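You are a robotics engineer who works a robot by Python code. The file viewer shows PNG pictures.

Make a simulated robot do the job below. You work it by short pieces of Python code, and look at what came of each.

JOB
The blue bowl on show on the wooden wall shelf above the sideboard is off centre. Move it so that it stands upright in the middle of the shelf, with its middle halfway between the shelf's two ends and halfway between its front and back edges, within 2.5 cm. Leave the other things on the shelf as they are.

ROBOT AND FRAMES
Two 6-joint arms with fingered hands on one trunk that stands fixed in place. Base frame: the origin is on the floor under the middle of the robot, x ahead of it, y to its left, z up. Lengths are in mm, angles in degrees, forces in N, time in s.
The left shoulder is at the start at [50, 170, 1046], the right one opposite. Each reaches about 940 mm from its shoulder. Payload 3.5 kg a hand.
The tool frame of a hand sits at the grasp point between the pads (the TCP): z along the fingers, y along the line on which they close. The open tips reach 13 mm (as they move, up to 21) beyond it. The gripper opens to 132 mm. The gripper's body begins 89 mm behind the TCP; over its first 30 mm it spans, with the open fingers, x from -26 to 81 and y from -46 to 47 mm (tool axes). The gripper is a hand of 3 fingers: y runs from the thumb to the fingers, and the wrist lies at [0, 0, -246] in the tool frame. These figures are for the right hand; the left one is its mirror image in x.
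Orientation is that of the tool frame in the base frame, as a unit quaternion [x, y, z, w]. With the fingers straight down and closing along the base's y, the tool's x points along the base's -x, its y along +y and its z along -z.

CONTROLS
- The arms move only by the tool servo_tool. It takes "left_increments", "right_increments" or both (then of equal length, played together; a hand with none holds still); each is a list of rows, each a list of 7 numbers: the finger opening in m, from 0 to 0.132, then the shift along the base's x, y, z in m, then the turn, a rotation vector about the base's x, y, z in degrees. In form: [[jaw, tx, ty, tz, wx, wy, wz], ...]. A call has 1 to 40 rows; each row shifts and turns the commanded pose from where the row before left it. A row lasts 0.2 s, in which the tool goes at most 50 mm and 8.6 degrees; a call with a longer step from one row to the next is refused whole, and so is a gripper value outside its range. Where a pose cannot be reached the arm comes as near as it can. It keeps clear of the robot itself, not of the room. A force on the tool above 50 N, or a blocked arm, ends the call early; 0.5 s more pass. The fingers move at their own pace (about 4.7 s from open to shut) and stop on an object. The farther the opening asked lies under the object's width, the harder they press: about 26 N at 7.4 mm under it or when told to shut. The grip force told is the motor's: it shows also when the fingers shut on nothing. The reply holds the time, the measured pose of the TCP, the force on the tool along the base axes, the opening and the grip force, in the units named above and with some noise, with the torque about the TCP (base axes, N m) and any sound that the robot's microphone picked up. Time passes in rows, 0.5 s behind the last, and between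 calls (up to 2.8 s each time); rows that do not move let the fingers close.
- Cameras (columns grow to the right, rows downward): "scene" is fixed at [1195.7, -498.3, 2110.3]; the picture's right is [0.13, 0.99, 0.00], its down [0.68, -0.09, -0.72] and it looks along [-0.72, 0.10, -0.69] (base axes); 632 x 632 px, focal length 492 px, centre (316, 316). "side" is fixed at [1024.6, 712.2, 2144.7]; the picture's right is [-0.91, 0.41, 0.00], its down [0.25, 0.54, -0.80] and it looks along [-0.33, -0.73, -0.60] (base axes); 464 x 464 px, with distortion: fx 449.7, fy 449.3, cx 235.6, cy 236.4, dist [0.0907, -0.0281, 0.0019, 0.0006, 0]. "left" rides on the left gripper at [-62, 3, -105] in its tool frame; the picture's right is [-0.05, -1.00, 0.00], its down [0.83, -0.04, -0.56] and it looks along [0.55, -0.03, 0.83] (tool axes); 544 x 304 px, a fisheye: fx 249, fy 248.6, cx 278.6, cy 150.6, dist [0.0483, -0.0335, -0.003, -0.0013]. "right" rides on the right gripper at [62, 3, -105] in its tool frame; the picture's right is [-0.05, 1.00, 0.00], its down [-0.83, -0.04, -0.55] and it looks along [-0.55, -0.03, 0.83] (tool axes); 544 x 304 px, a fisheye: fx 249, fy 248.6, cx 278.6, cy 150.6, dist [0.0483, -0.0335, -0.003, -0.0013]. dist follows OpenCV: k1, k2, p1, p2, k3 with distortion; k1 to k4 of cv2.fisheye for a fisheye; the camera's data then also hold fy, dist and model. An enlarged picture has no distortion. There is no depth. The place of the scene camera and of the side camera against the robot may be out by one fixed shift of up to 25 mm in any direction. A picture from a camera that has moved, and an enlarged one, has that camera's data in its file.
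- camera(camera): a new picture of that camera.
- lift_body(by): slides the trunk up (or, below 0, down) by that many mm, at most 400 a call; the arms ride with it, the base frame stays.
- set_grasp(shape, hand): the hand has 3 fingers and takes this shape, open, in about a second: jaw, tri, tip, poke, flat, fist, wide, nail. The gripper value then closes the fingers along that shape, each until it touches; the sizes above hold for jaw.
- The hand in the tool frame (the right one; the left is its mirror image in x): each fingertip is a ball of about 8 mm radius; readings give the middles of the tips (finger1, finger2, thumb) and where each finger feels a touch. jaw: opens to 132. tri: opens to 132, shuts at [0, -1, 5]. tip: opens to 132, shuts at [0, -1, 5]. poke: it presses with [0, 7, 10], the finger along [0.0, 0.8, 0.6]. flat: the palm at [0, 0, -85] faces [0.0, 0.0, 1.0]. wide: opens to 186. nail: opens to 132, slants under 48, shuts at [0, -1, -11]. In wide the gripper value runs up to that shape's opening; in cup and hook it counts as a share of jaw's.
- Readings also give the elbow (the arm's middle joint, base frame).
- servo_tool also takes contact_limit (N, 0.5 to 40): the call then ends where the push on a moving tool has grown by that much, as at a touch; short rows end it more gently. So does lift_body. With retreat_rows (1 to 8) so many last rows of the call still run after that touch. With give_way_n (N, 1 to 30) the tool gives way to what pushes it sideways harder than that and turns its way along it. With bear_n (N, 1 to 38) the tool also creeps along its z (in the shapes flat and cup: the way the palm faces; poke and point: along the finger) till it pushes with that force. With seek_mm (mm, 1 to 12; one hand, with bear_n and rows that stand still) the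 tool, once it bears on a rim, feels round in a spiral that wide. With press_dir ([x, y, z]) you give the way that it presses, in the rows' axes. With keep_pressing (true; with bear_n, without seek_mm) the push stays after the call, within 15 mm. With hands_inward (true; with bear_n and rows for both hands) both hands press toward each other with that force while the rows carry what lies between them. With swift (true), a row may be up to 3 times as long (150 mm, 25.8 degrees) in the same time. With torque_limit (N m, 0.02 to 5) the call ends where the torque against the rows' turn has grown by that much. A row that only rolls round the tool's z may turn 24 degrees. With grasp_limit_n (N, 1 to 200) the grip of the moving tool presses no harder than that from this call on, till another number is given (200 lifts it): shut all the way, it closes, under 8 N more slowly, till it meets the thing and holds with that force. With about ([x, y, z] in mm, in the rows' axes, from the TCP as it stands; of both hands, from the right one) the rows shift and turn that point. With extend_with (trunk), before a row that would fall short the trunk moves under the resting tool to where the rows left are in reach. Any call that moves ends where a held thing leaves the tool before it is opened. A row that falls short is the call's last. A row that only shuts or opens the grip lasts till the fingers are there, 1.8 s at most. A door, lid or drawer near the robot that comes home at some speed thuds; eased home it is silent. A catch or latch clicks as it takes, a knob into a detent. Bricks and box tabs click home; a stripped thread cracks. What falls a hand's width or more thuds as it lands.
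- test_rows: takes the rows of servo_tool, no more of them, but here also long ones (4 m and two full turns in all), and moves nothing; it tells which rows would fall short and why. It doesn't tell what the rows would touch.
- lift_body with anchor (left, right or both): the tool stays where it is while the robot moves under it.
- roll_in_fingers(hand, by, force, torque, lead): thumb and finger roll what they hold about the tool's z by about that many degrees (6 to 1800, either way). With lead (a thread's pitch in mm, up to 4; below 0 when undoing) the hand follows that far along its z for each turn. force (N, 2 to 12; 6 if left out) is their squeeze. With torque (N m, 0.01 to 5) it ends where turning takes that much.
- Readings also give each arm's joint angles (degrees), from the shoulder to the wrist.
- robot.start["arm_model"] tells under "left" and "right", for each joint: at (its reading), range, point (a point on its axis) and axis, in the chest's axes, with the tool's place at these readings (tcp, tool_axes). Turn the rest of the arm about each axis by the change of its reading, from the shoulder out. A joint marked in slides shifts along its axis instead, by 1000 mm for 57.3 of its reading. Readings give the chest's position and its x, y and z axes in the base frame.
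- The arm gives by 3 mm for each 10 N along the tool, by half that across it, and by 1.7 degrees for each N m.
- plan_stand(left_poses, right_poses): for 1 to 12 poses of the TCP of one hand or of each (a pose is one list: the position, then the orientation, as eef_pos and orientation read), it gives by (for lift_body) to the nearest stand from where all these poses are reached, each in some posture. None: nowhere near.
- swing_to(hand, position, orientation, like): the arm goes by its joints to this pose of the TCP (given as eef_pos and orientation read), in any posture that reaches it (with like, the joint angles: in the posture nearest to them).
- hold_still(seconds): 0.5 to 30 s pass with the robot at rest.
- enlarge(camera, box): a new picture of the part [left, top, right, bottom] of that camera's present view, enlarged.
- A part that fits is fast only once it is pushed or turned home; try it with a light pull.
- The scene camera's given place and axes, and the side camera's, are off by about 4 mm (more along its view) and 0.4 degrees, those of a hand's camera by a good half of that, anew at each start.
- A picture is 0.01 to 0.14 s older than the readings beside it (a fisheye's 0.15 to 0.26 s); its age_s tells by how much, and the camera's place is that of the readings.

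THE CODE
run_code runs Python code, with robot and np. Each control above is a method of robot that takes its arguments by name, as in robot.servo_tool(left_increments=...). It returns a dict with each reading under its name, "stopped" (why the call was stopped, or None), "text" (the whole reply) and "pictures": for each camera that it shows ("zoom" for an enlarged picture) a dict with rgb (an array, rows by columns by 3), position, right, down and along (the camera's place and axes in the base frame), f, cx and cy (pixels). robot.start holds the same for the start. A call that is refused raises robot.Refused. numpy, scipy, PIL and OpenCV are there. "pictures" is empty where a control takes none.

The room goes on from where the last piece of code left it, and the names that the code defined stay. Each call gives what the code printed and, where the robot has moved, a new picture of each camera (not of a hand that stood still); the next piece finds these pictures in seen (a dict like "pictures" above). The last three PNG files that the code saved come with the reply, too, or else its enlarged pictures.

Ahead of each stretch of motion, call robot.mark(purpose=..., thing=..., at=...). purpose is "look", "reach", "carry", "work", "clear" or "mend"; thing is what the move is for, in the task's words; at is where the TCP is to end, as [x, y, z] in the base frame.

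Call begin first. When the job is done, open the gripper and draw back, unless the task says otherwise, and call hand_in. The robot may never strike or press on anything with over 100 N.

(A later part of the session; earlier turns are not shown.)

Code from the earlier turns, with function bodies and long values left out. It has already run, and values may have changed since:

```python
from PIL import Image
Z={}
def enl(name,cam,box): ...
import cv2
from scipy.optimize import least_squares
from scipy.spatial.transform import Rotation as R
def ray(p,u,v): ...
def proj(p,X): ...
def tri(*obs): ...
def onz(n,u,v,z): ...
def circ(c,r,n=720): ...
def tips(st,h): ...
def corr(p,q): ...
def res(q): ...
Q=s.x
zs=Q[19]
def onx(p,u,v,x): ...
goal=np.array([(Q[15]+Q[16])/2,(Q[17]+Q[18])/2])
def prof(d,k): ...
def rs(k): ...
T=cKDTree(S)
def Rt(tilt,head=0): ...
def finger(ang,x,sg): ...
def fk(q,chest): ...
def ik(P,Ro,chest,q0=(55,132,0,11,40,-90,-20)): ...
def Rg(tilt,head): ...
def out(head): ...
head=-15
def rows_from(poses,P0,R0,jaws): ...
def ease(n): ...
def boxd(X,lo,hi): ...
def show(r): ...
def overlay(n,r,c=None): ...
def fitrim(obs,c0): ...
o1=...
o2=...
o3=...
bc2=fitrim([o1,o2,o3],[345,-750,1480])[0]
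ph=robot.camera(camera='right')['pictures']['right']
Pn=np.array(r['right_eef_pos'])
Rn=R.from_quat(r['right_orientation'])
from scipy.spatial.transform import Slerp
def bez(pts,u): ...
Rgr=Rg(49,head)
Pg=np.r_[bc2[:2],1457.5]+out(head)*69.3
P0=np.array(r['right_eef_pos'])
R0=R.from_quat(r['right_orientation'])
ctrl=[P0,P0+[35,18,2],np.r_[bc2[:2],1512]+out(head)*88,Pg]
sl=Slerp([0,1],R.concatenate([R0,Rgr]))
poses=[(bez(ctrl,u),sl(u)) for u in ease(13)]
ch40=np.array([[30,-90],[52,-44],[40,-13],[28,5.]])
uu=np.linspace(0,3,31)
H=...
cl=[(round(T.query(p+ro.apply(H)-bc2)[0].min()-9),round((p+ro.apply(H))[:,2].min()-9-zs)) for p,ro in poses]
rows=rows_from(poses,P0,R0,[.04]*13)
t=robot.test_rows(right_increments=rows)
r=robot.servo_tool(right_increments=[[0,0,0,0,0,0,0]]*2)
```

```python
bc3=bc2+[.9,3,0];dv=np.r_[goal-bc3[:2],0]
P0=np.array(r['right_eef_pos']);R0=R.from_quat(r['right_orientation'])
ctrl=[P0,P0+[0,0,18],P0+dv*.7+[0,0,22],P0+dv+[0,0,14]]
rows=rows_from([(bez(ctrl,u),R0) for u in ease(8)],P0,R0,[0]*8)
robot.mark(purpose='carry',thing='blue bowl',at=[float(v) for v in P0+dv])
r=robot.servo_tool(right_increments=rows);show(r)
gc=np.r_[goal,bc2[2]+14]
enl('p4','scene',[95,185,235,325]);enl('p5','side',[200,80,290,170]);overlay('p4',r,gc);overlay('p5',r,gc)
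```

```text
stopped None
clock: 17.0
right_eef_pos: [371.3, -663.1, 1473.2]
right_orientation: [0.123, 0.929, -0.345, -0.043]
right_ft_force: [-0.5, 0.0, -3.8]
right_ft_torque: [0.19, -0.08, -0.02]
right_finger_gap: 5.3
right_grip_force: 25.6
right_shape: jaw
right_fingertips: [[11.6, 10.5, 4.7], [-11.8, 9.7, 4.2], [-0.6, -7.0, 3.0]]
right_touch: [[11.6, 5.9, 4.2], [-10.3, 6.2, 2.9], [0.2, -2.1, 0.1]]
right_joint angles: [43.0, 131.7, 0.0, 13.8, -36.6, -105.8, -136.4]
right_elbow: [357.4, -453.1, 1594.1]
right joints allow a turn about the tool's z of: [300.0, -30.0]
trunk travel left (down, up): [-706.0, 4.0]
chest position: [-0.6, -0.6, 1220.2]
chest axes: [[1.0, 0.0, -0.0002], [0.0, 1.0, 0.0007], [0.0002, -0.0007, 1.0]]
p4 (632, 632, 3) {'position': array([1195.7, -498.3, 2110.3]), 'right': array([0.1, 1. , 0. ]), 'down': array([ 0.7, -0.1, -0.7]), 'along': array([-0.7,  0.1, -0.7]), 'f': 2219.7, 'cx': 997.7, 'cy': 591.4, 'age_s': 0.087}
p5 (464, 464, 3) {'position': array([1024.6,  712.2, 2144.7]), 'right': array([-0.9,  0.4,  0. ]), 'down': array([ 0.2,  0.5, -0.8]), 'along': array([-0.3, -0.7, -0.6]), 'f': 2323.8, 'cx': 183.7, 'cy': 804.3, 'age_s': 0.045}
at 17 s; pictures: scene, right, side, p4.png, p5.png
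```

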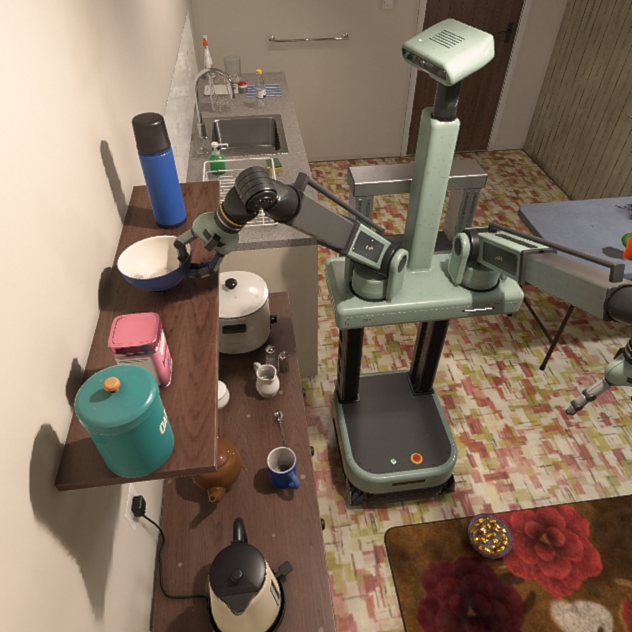

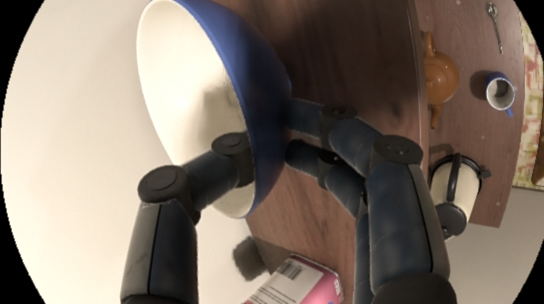

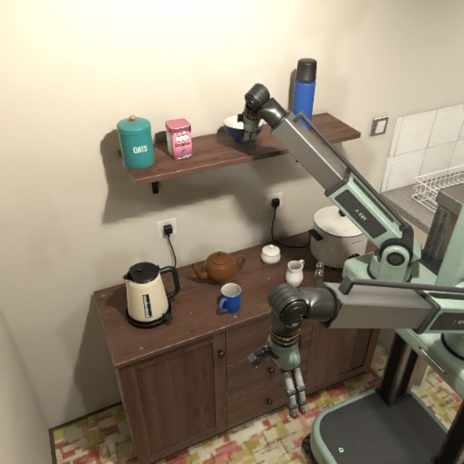

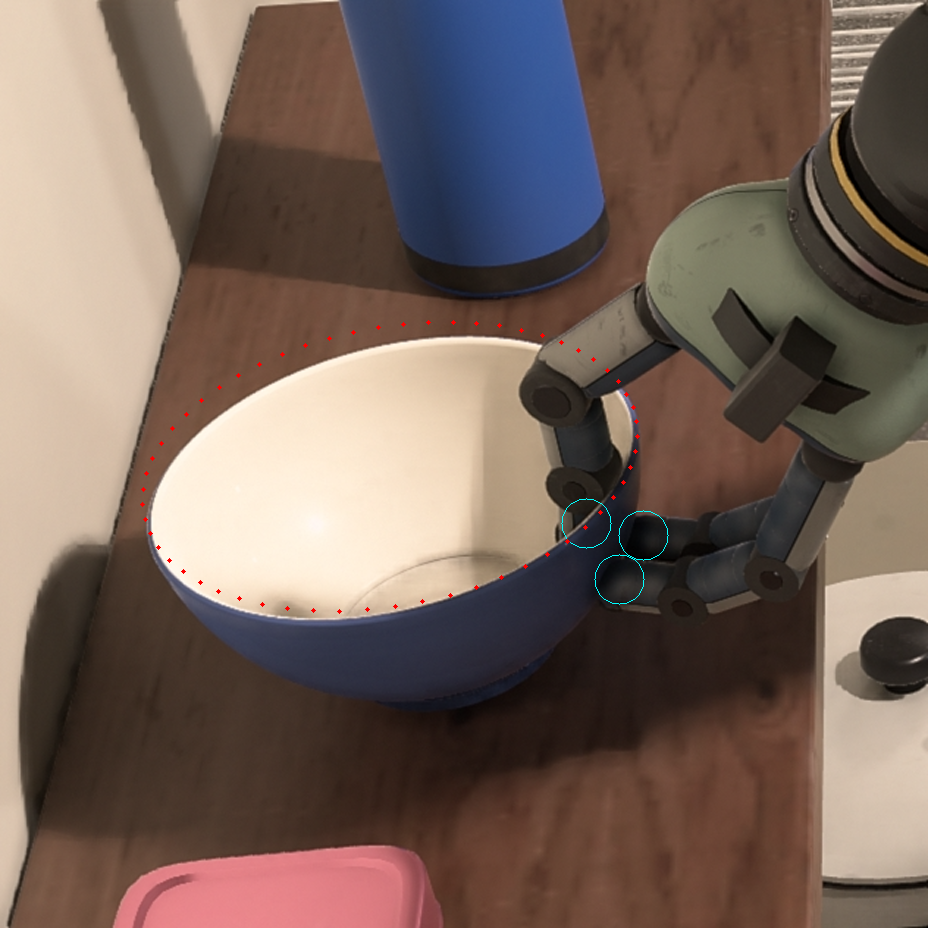

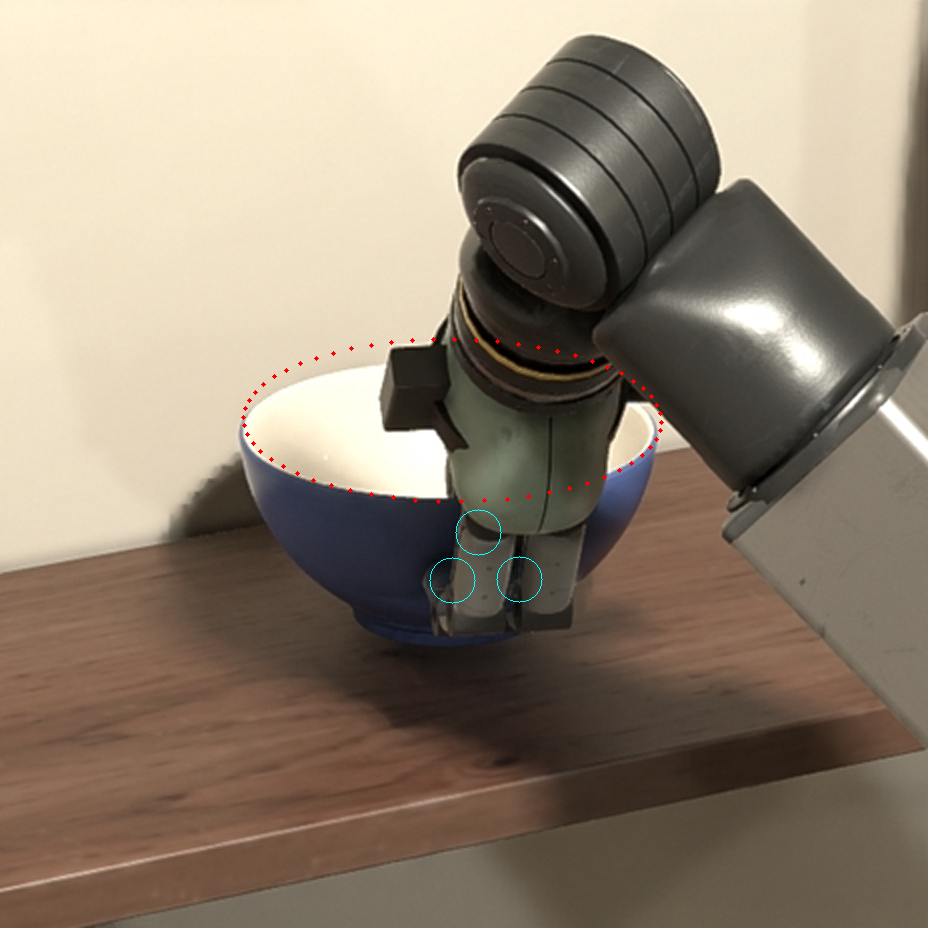

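```python
robot.mark(purpose='carry',thing='blue bowl',at=[371.5,-663.5,1458.0])
r=robot.servo_tool(right_increments=[[0,0,0,-d/1000,0,0,0] for d in(3.5,4,3.5,2.5,1.5)],contact_limit=7);show(r)
gc=np.r_[goal,bc2[2]]
enl('p4','scene',[95,185,235,325]);enl('p5','side',[200,80,290,170]);overlay('p4',r,gc);overlay('p5',r,gc)
```

```text
stopped None
clock: 18.5
right_eef_pos: [371.3, -662.8, 1459.3]
right_orientation: [0.123, 0.929, -0.346, -0.043]
right_ft_force: [-0.3, -0.2, -1.1]
right_ft_torque: [0.07, 0.0, 0.01]
right_finger_gap: 5.3
right_grip_force: 25.9
right_shape: jaw
right_fingertips: [[11.8, 10.2, 5.0], [-11.8, 9.7, 4.2], [-0.6, -7.0, 3.0]]
right_touch: [[12.1, 6.9, 3.5], [-12.9, 6.1, 1.5], [0.3, -1.3, 0.2]]
right_joint angles: [42.9, 130.7, 0.0, 13.3, -36.7, -104.9, -135.8]
right_elbow: [359.4, -455.2, 1581.6]
right joints allow a turn about the tool's z of: [300.0, -30.0]
trunk travel left (down, up): [-706.0, 4.0]
chest position: [-0.7, -0.3, 1220.3]
chest axes: [[1.0, 0.0, -0.0002], [0.0, 1.0, 0.0004], [0.0002, -0.0004, 1.0]]
p4 (632, 632, 3) {'position': array([1195.7, -498.3, 2110.3]), 'right': array([0.1, 1. , 0. ]), 'down': array([ 0.7, -0.1, -0.7]), 'along': array([-0.7,  0.1, -0.7]), 'f': 2219.7, 'cx': 997.7, 'cy': 591.4, 'age_s': 0.065}
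p5 (464, 464, 3) {'position': array([1024.6,  712.2, 2144.7]), 'right': array([-0.9,  0.4,  0. ]), 'down': array([ 0.2,  0.5, -0.8]), 'along': array([-0.3, -0.7, -0.6]), 'f': 2323.8, 'cx': 183.7, 'cy': 804.3, 'age_s': 0.09}
at 18 s; pictures: scene, right, side, p4.png, p5.png
```

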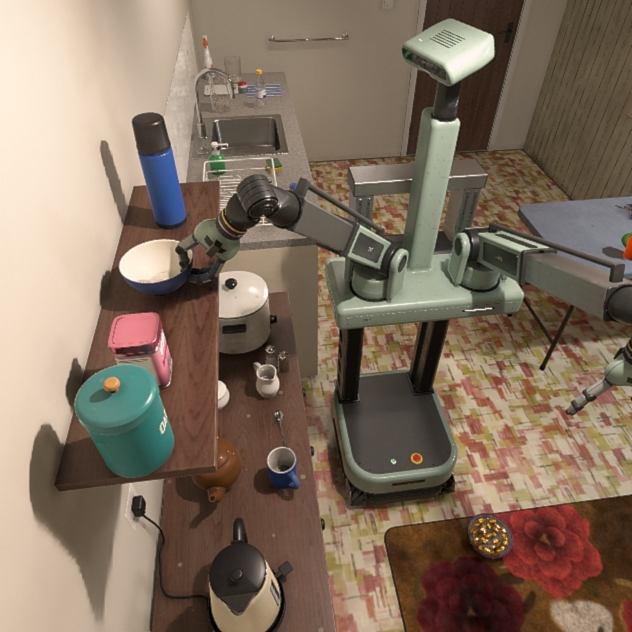

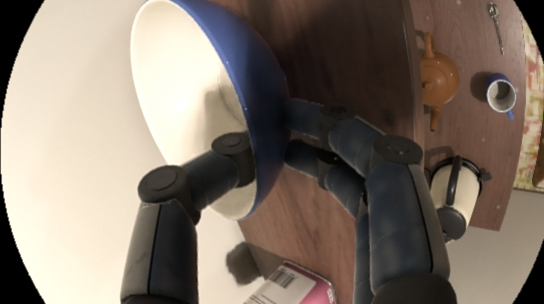

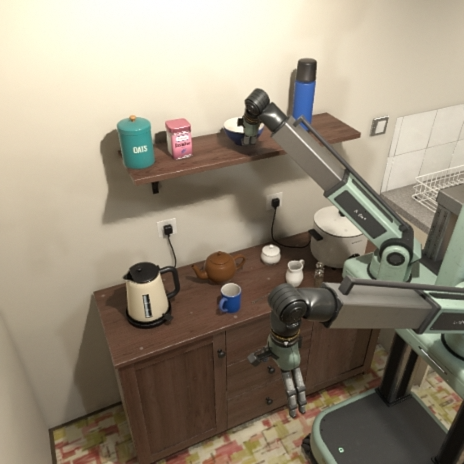

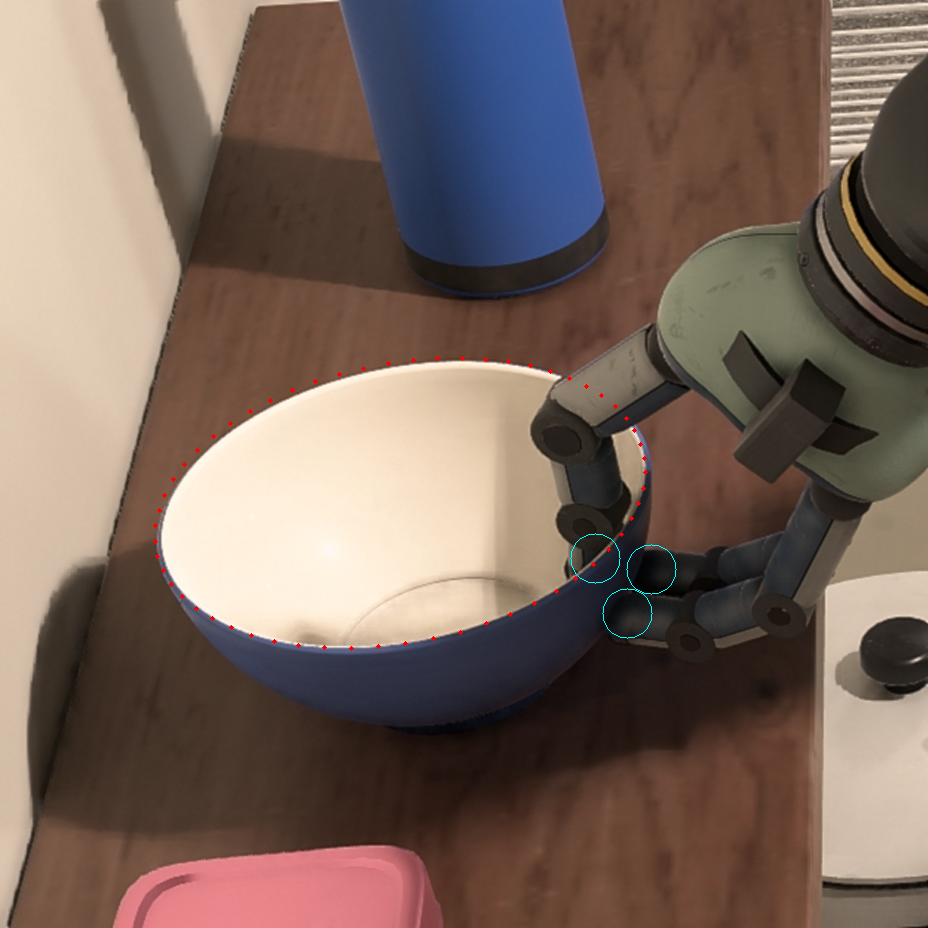

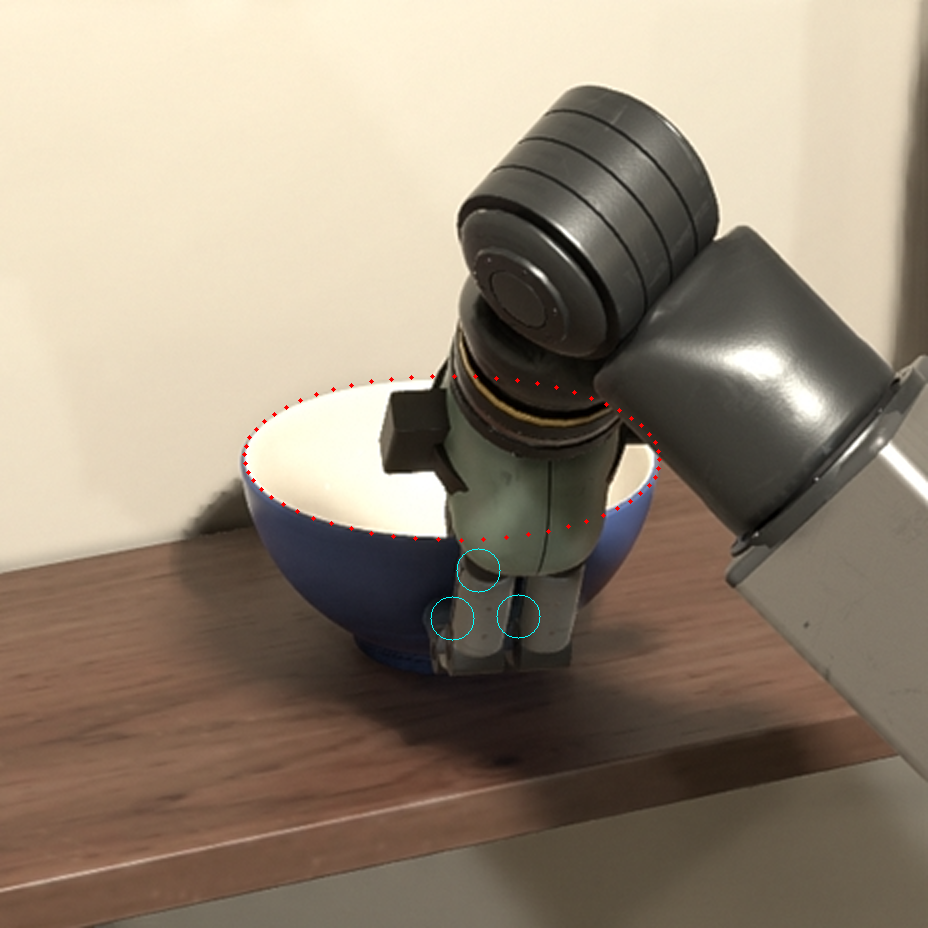

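```python
P0=np.array(r['right_eef_pos']);R0=R.from_quat(r['right_orientation'])
Pe=np.r_[goal,1505]+out(head)*205;Re=Rg(42,head)
ctrl=[P0,P0+out(head)*10+[0,0,52],np.r_[goal,1508]+out(head)*100,Pe]
sl=Slerp([0,1],R.concatenate([R0,Re]))
poses=[(bez(ctrl,u),sl(u)) for u in ease(14)]
cl=[(round(T.query(p+ro.apply(H)-gc)[0].min()-9),round((p+ro.apply(H))[:,2].min()-9-zs)) for p,ro in poses];print(cl)
rows=[[.04,0,0,0,0,0,0]]+rows_from(poses,P0,R0,np.interp(range(14),[1,13],[.04,.1]))
t=robot.test_rows(right_increments=rows);print(t['text'])
if min(min(c) for c in cl)>=8 and 'every row is in reach' in t['text']:
    robot.mark(purpose='clear',thing='blue bowl',at=[float(v) for v in Pe])
    r=robot.servo_tool(right_increments=rows);show(r)
    enl('p4','scene',[95,185,235,325]);enl('p5','side',[200,80,290,170]);overlay('p4',r,gc);overlay('p5',r,gc)
    ph=robot.camera(camera='right')['pictures']['right']
    im=cv2.resize(ph['rgb'],None,fx=2,fy=2,interpolation=cv2.INTER_CUBIC)
    for u,v in proj(ph,circ(gc,74.1,40))*2:cv2.circle(im,(int(u),int(v)),2,(255,0,0),-1)
    Image.fromarray(im).save('p3.png')
```

```text
[(12, 19), (11, 25), (10, 32), (12, 41), (16, 49), (23, 55), (31, 59), (37, 61), (47, 62), (61, 62), (78, 61), (93, 61), (104, 60), (108, 60)]
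every row is in reach
right fingertips at the last pose, as now bent (base frame): [[396.0, -522.0, 1493.0], [419.0, -529.0, 1493.0], [405.0, -536.0, 1506.0]]
stopped None
clock: 23.7
right_eef_pos: [407.5, -530.7, 1502.5]
right_orientation: [0.119, 0.905, -0.404, -0.055]
right_ft_force: [0.1, -0.4, 0.7]
right_ft_torque: [0.0, -0.01, 0.0]
right_finger_gap: 99.5
right_grip_force: 0.0
right_shape: jaw
right_fingertips: [[11.9, 58.2, 4.9], [-12.2, 57.2, 5.8], [-0.8, -58.5, 4.3]]
right_joint angles: [24.2, 135.2, 0.0, 12.1, -53.1, -113.2, -131.1]
right_elbow: [391.7, -321.8, 1596.5]
right joints allow a turn about the tool's z of: [300.0, -40.0]
trunk travel left (down, up): [-706.0, 4.0]
chest position: [-0.7, -0.1, 1220.2]
chest axes: [[1.0, 0.0, -0.0002], [0.0, 1.0, 0.0003], [0.0002, -0.0003, 1.0]]
p4 (632, 632, 3) {'position': array([1195.7, -498.3, 2110.3]), 'right': array([0.1, 1. , 0. ]), 'down': array([ 0.7, -0.1, -0.7]), 'along': array([-0.7,  0.1, -0.7]), 'f': 2219.7, 'cx': 997.7, 'cy': 591.4, 'age_s': 0.096}
p5 (464, 464, 3) {'position': array([1024.6,  712.2, 2144.7]), 'right': array([-0.9,  0.4,  0. ]), 'down': array([ 0.2,  0.5, -0.8]), 'along': array([-0.3, -0.7, -0.6]), 'f': 2323.8, 'cx': 183.7, 'cy': 804.3, 'age_s': 0.054}
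at 24 s; pictures: scene, right, side, p4.png, p5.png, p3.png
```

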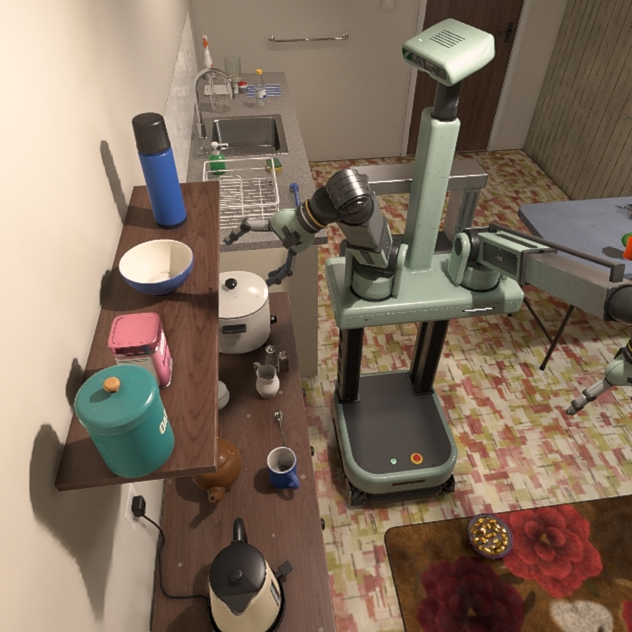

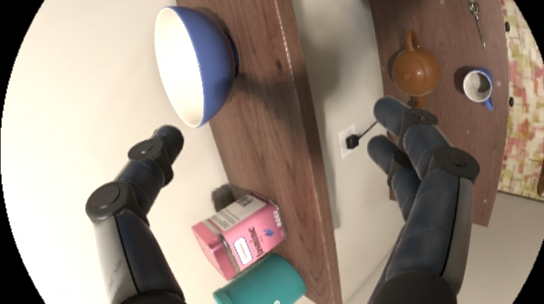

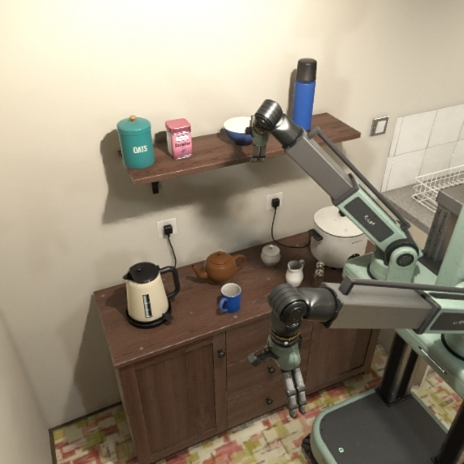

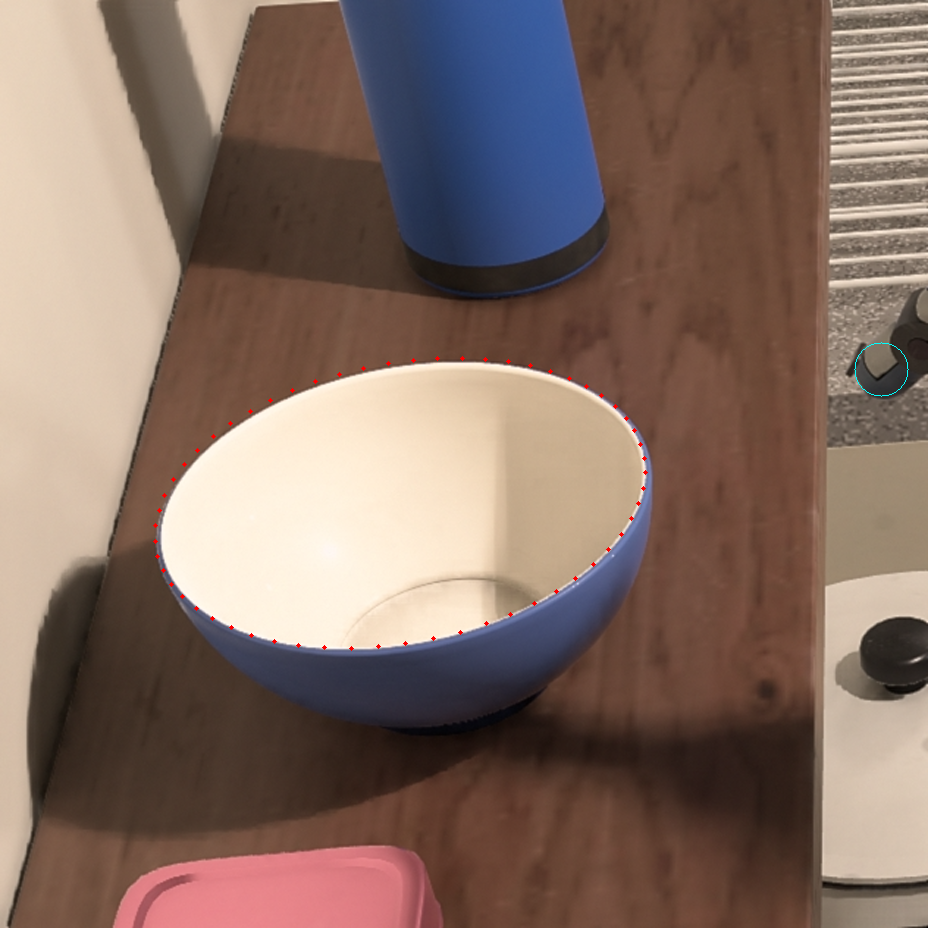

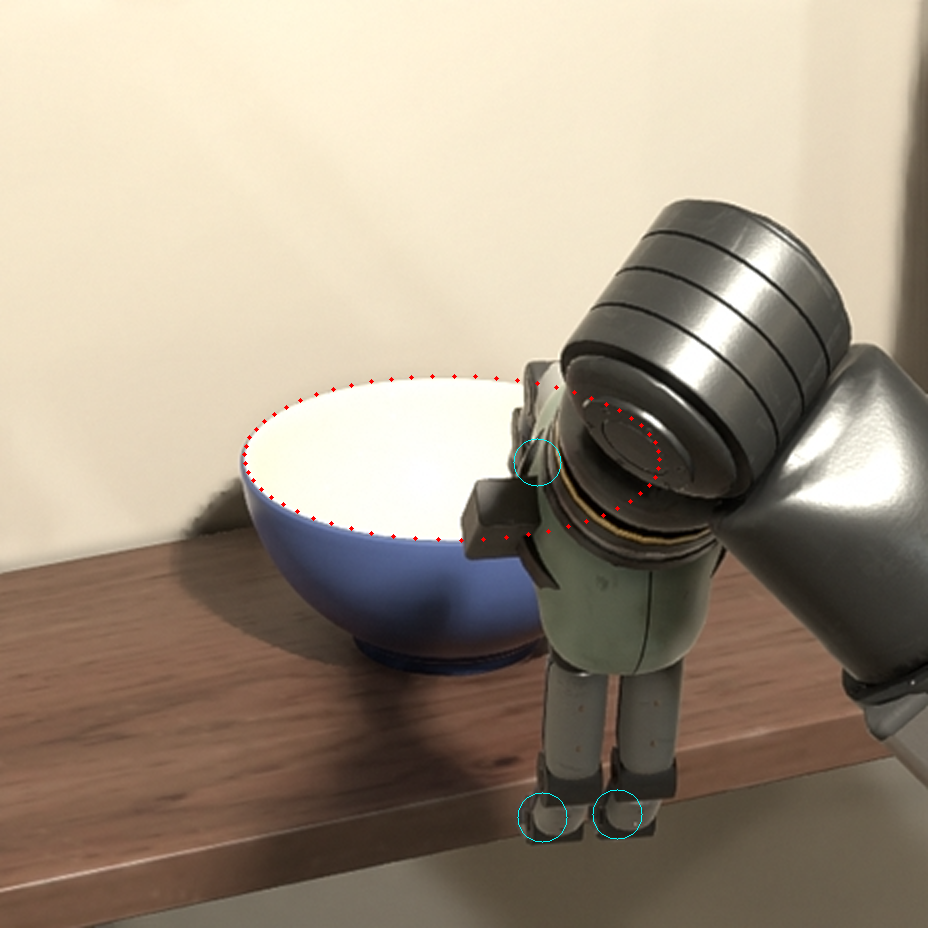

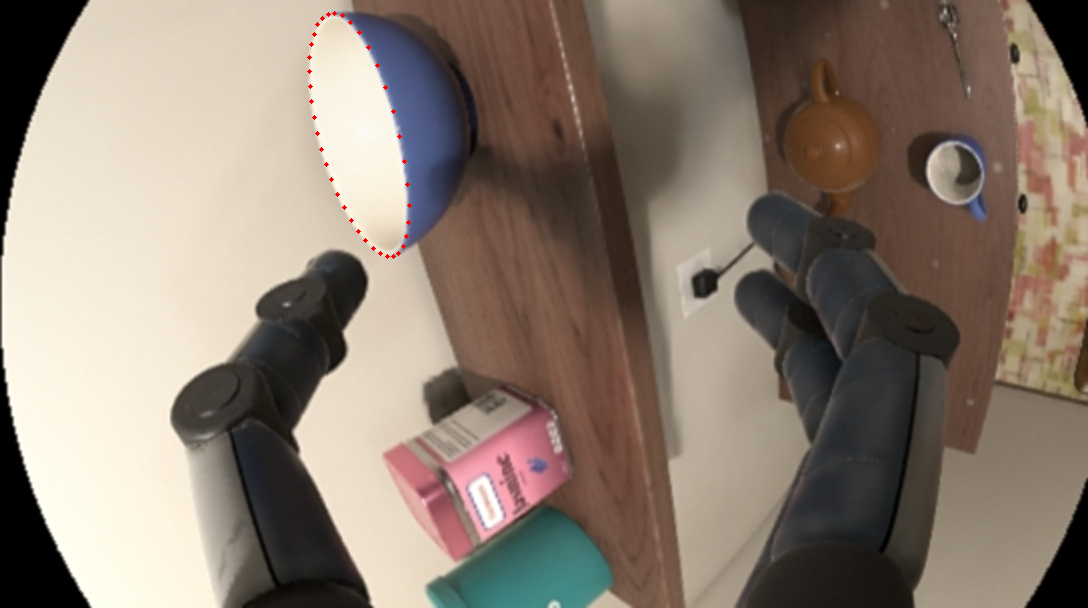

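Request:
hand_in()

```text
Handed in.
```

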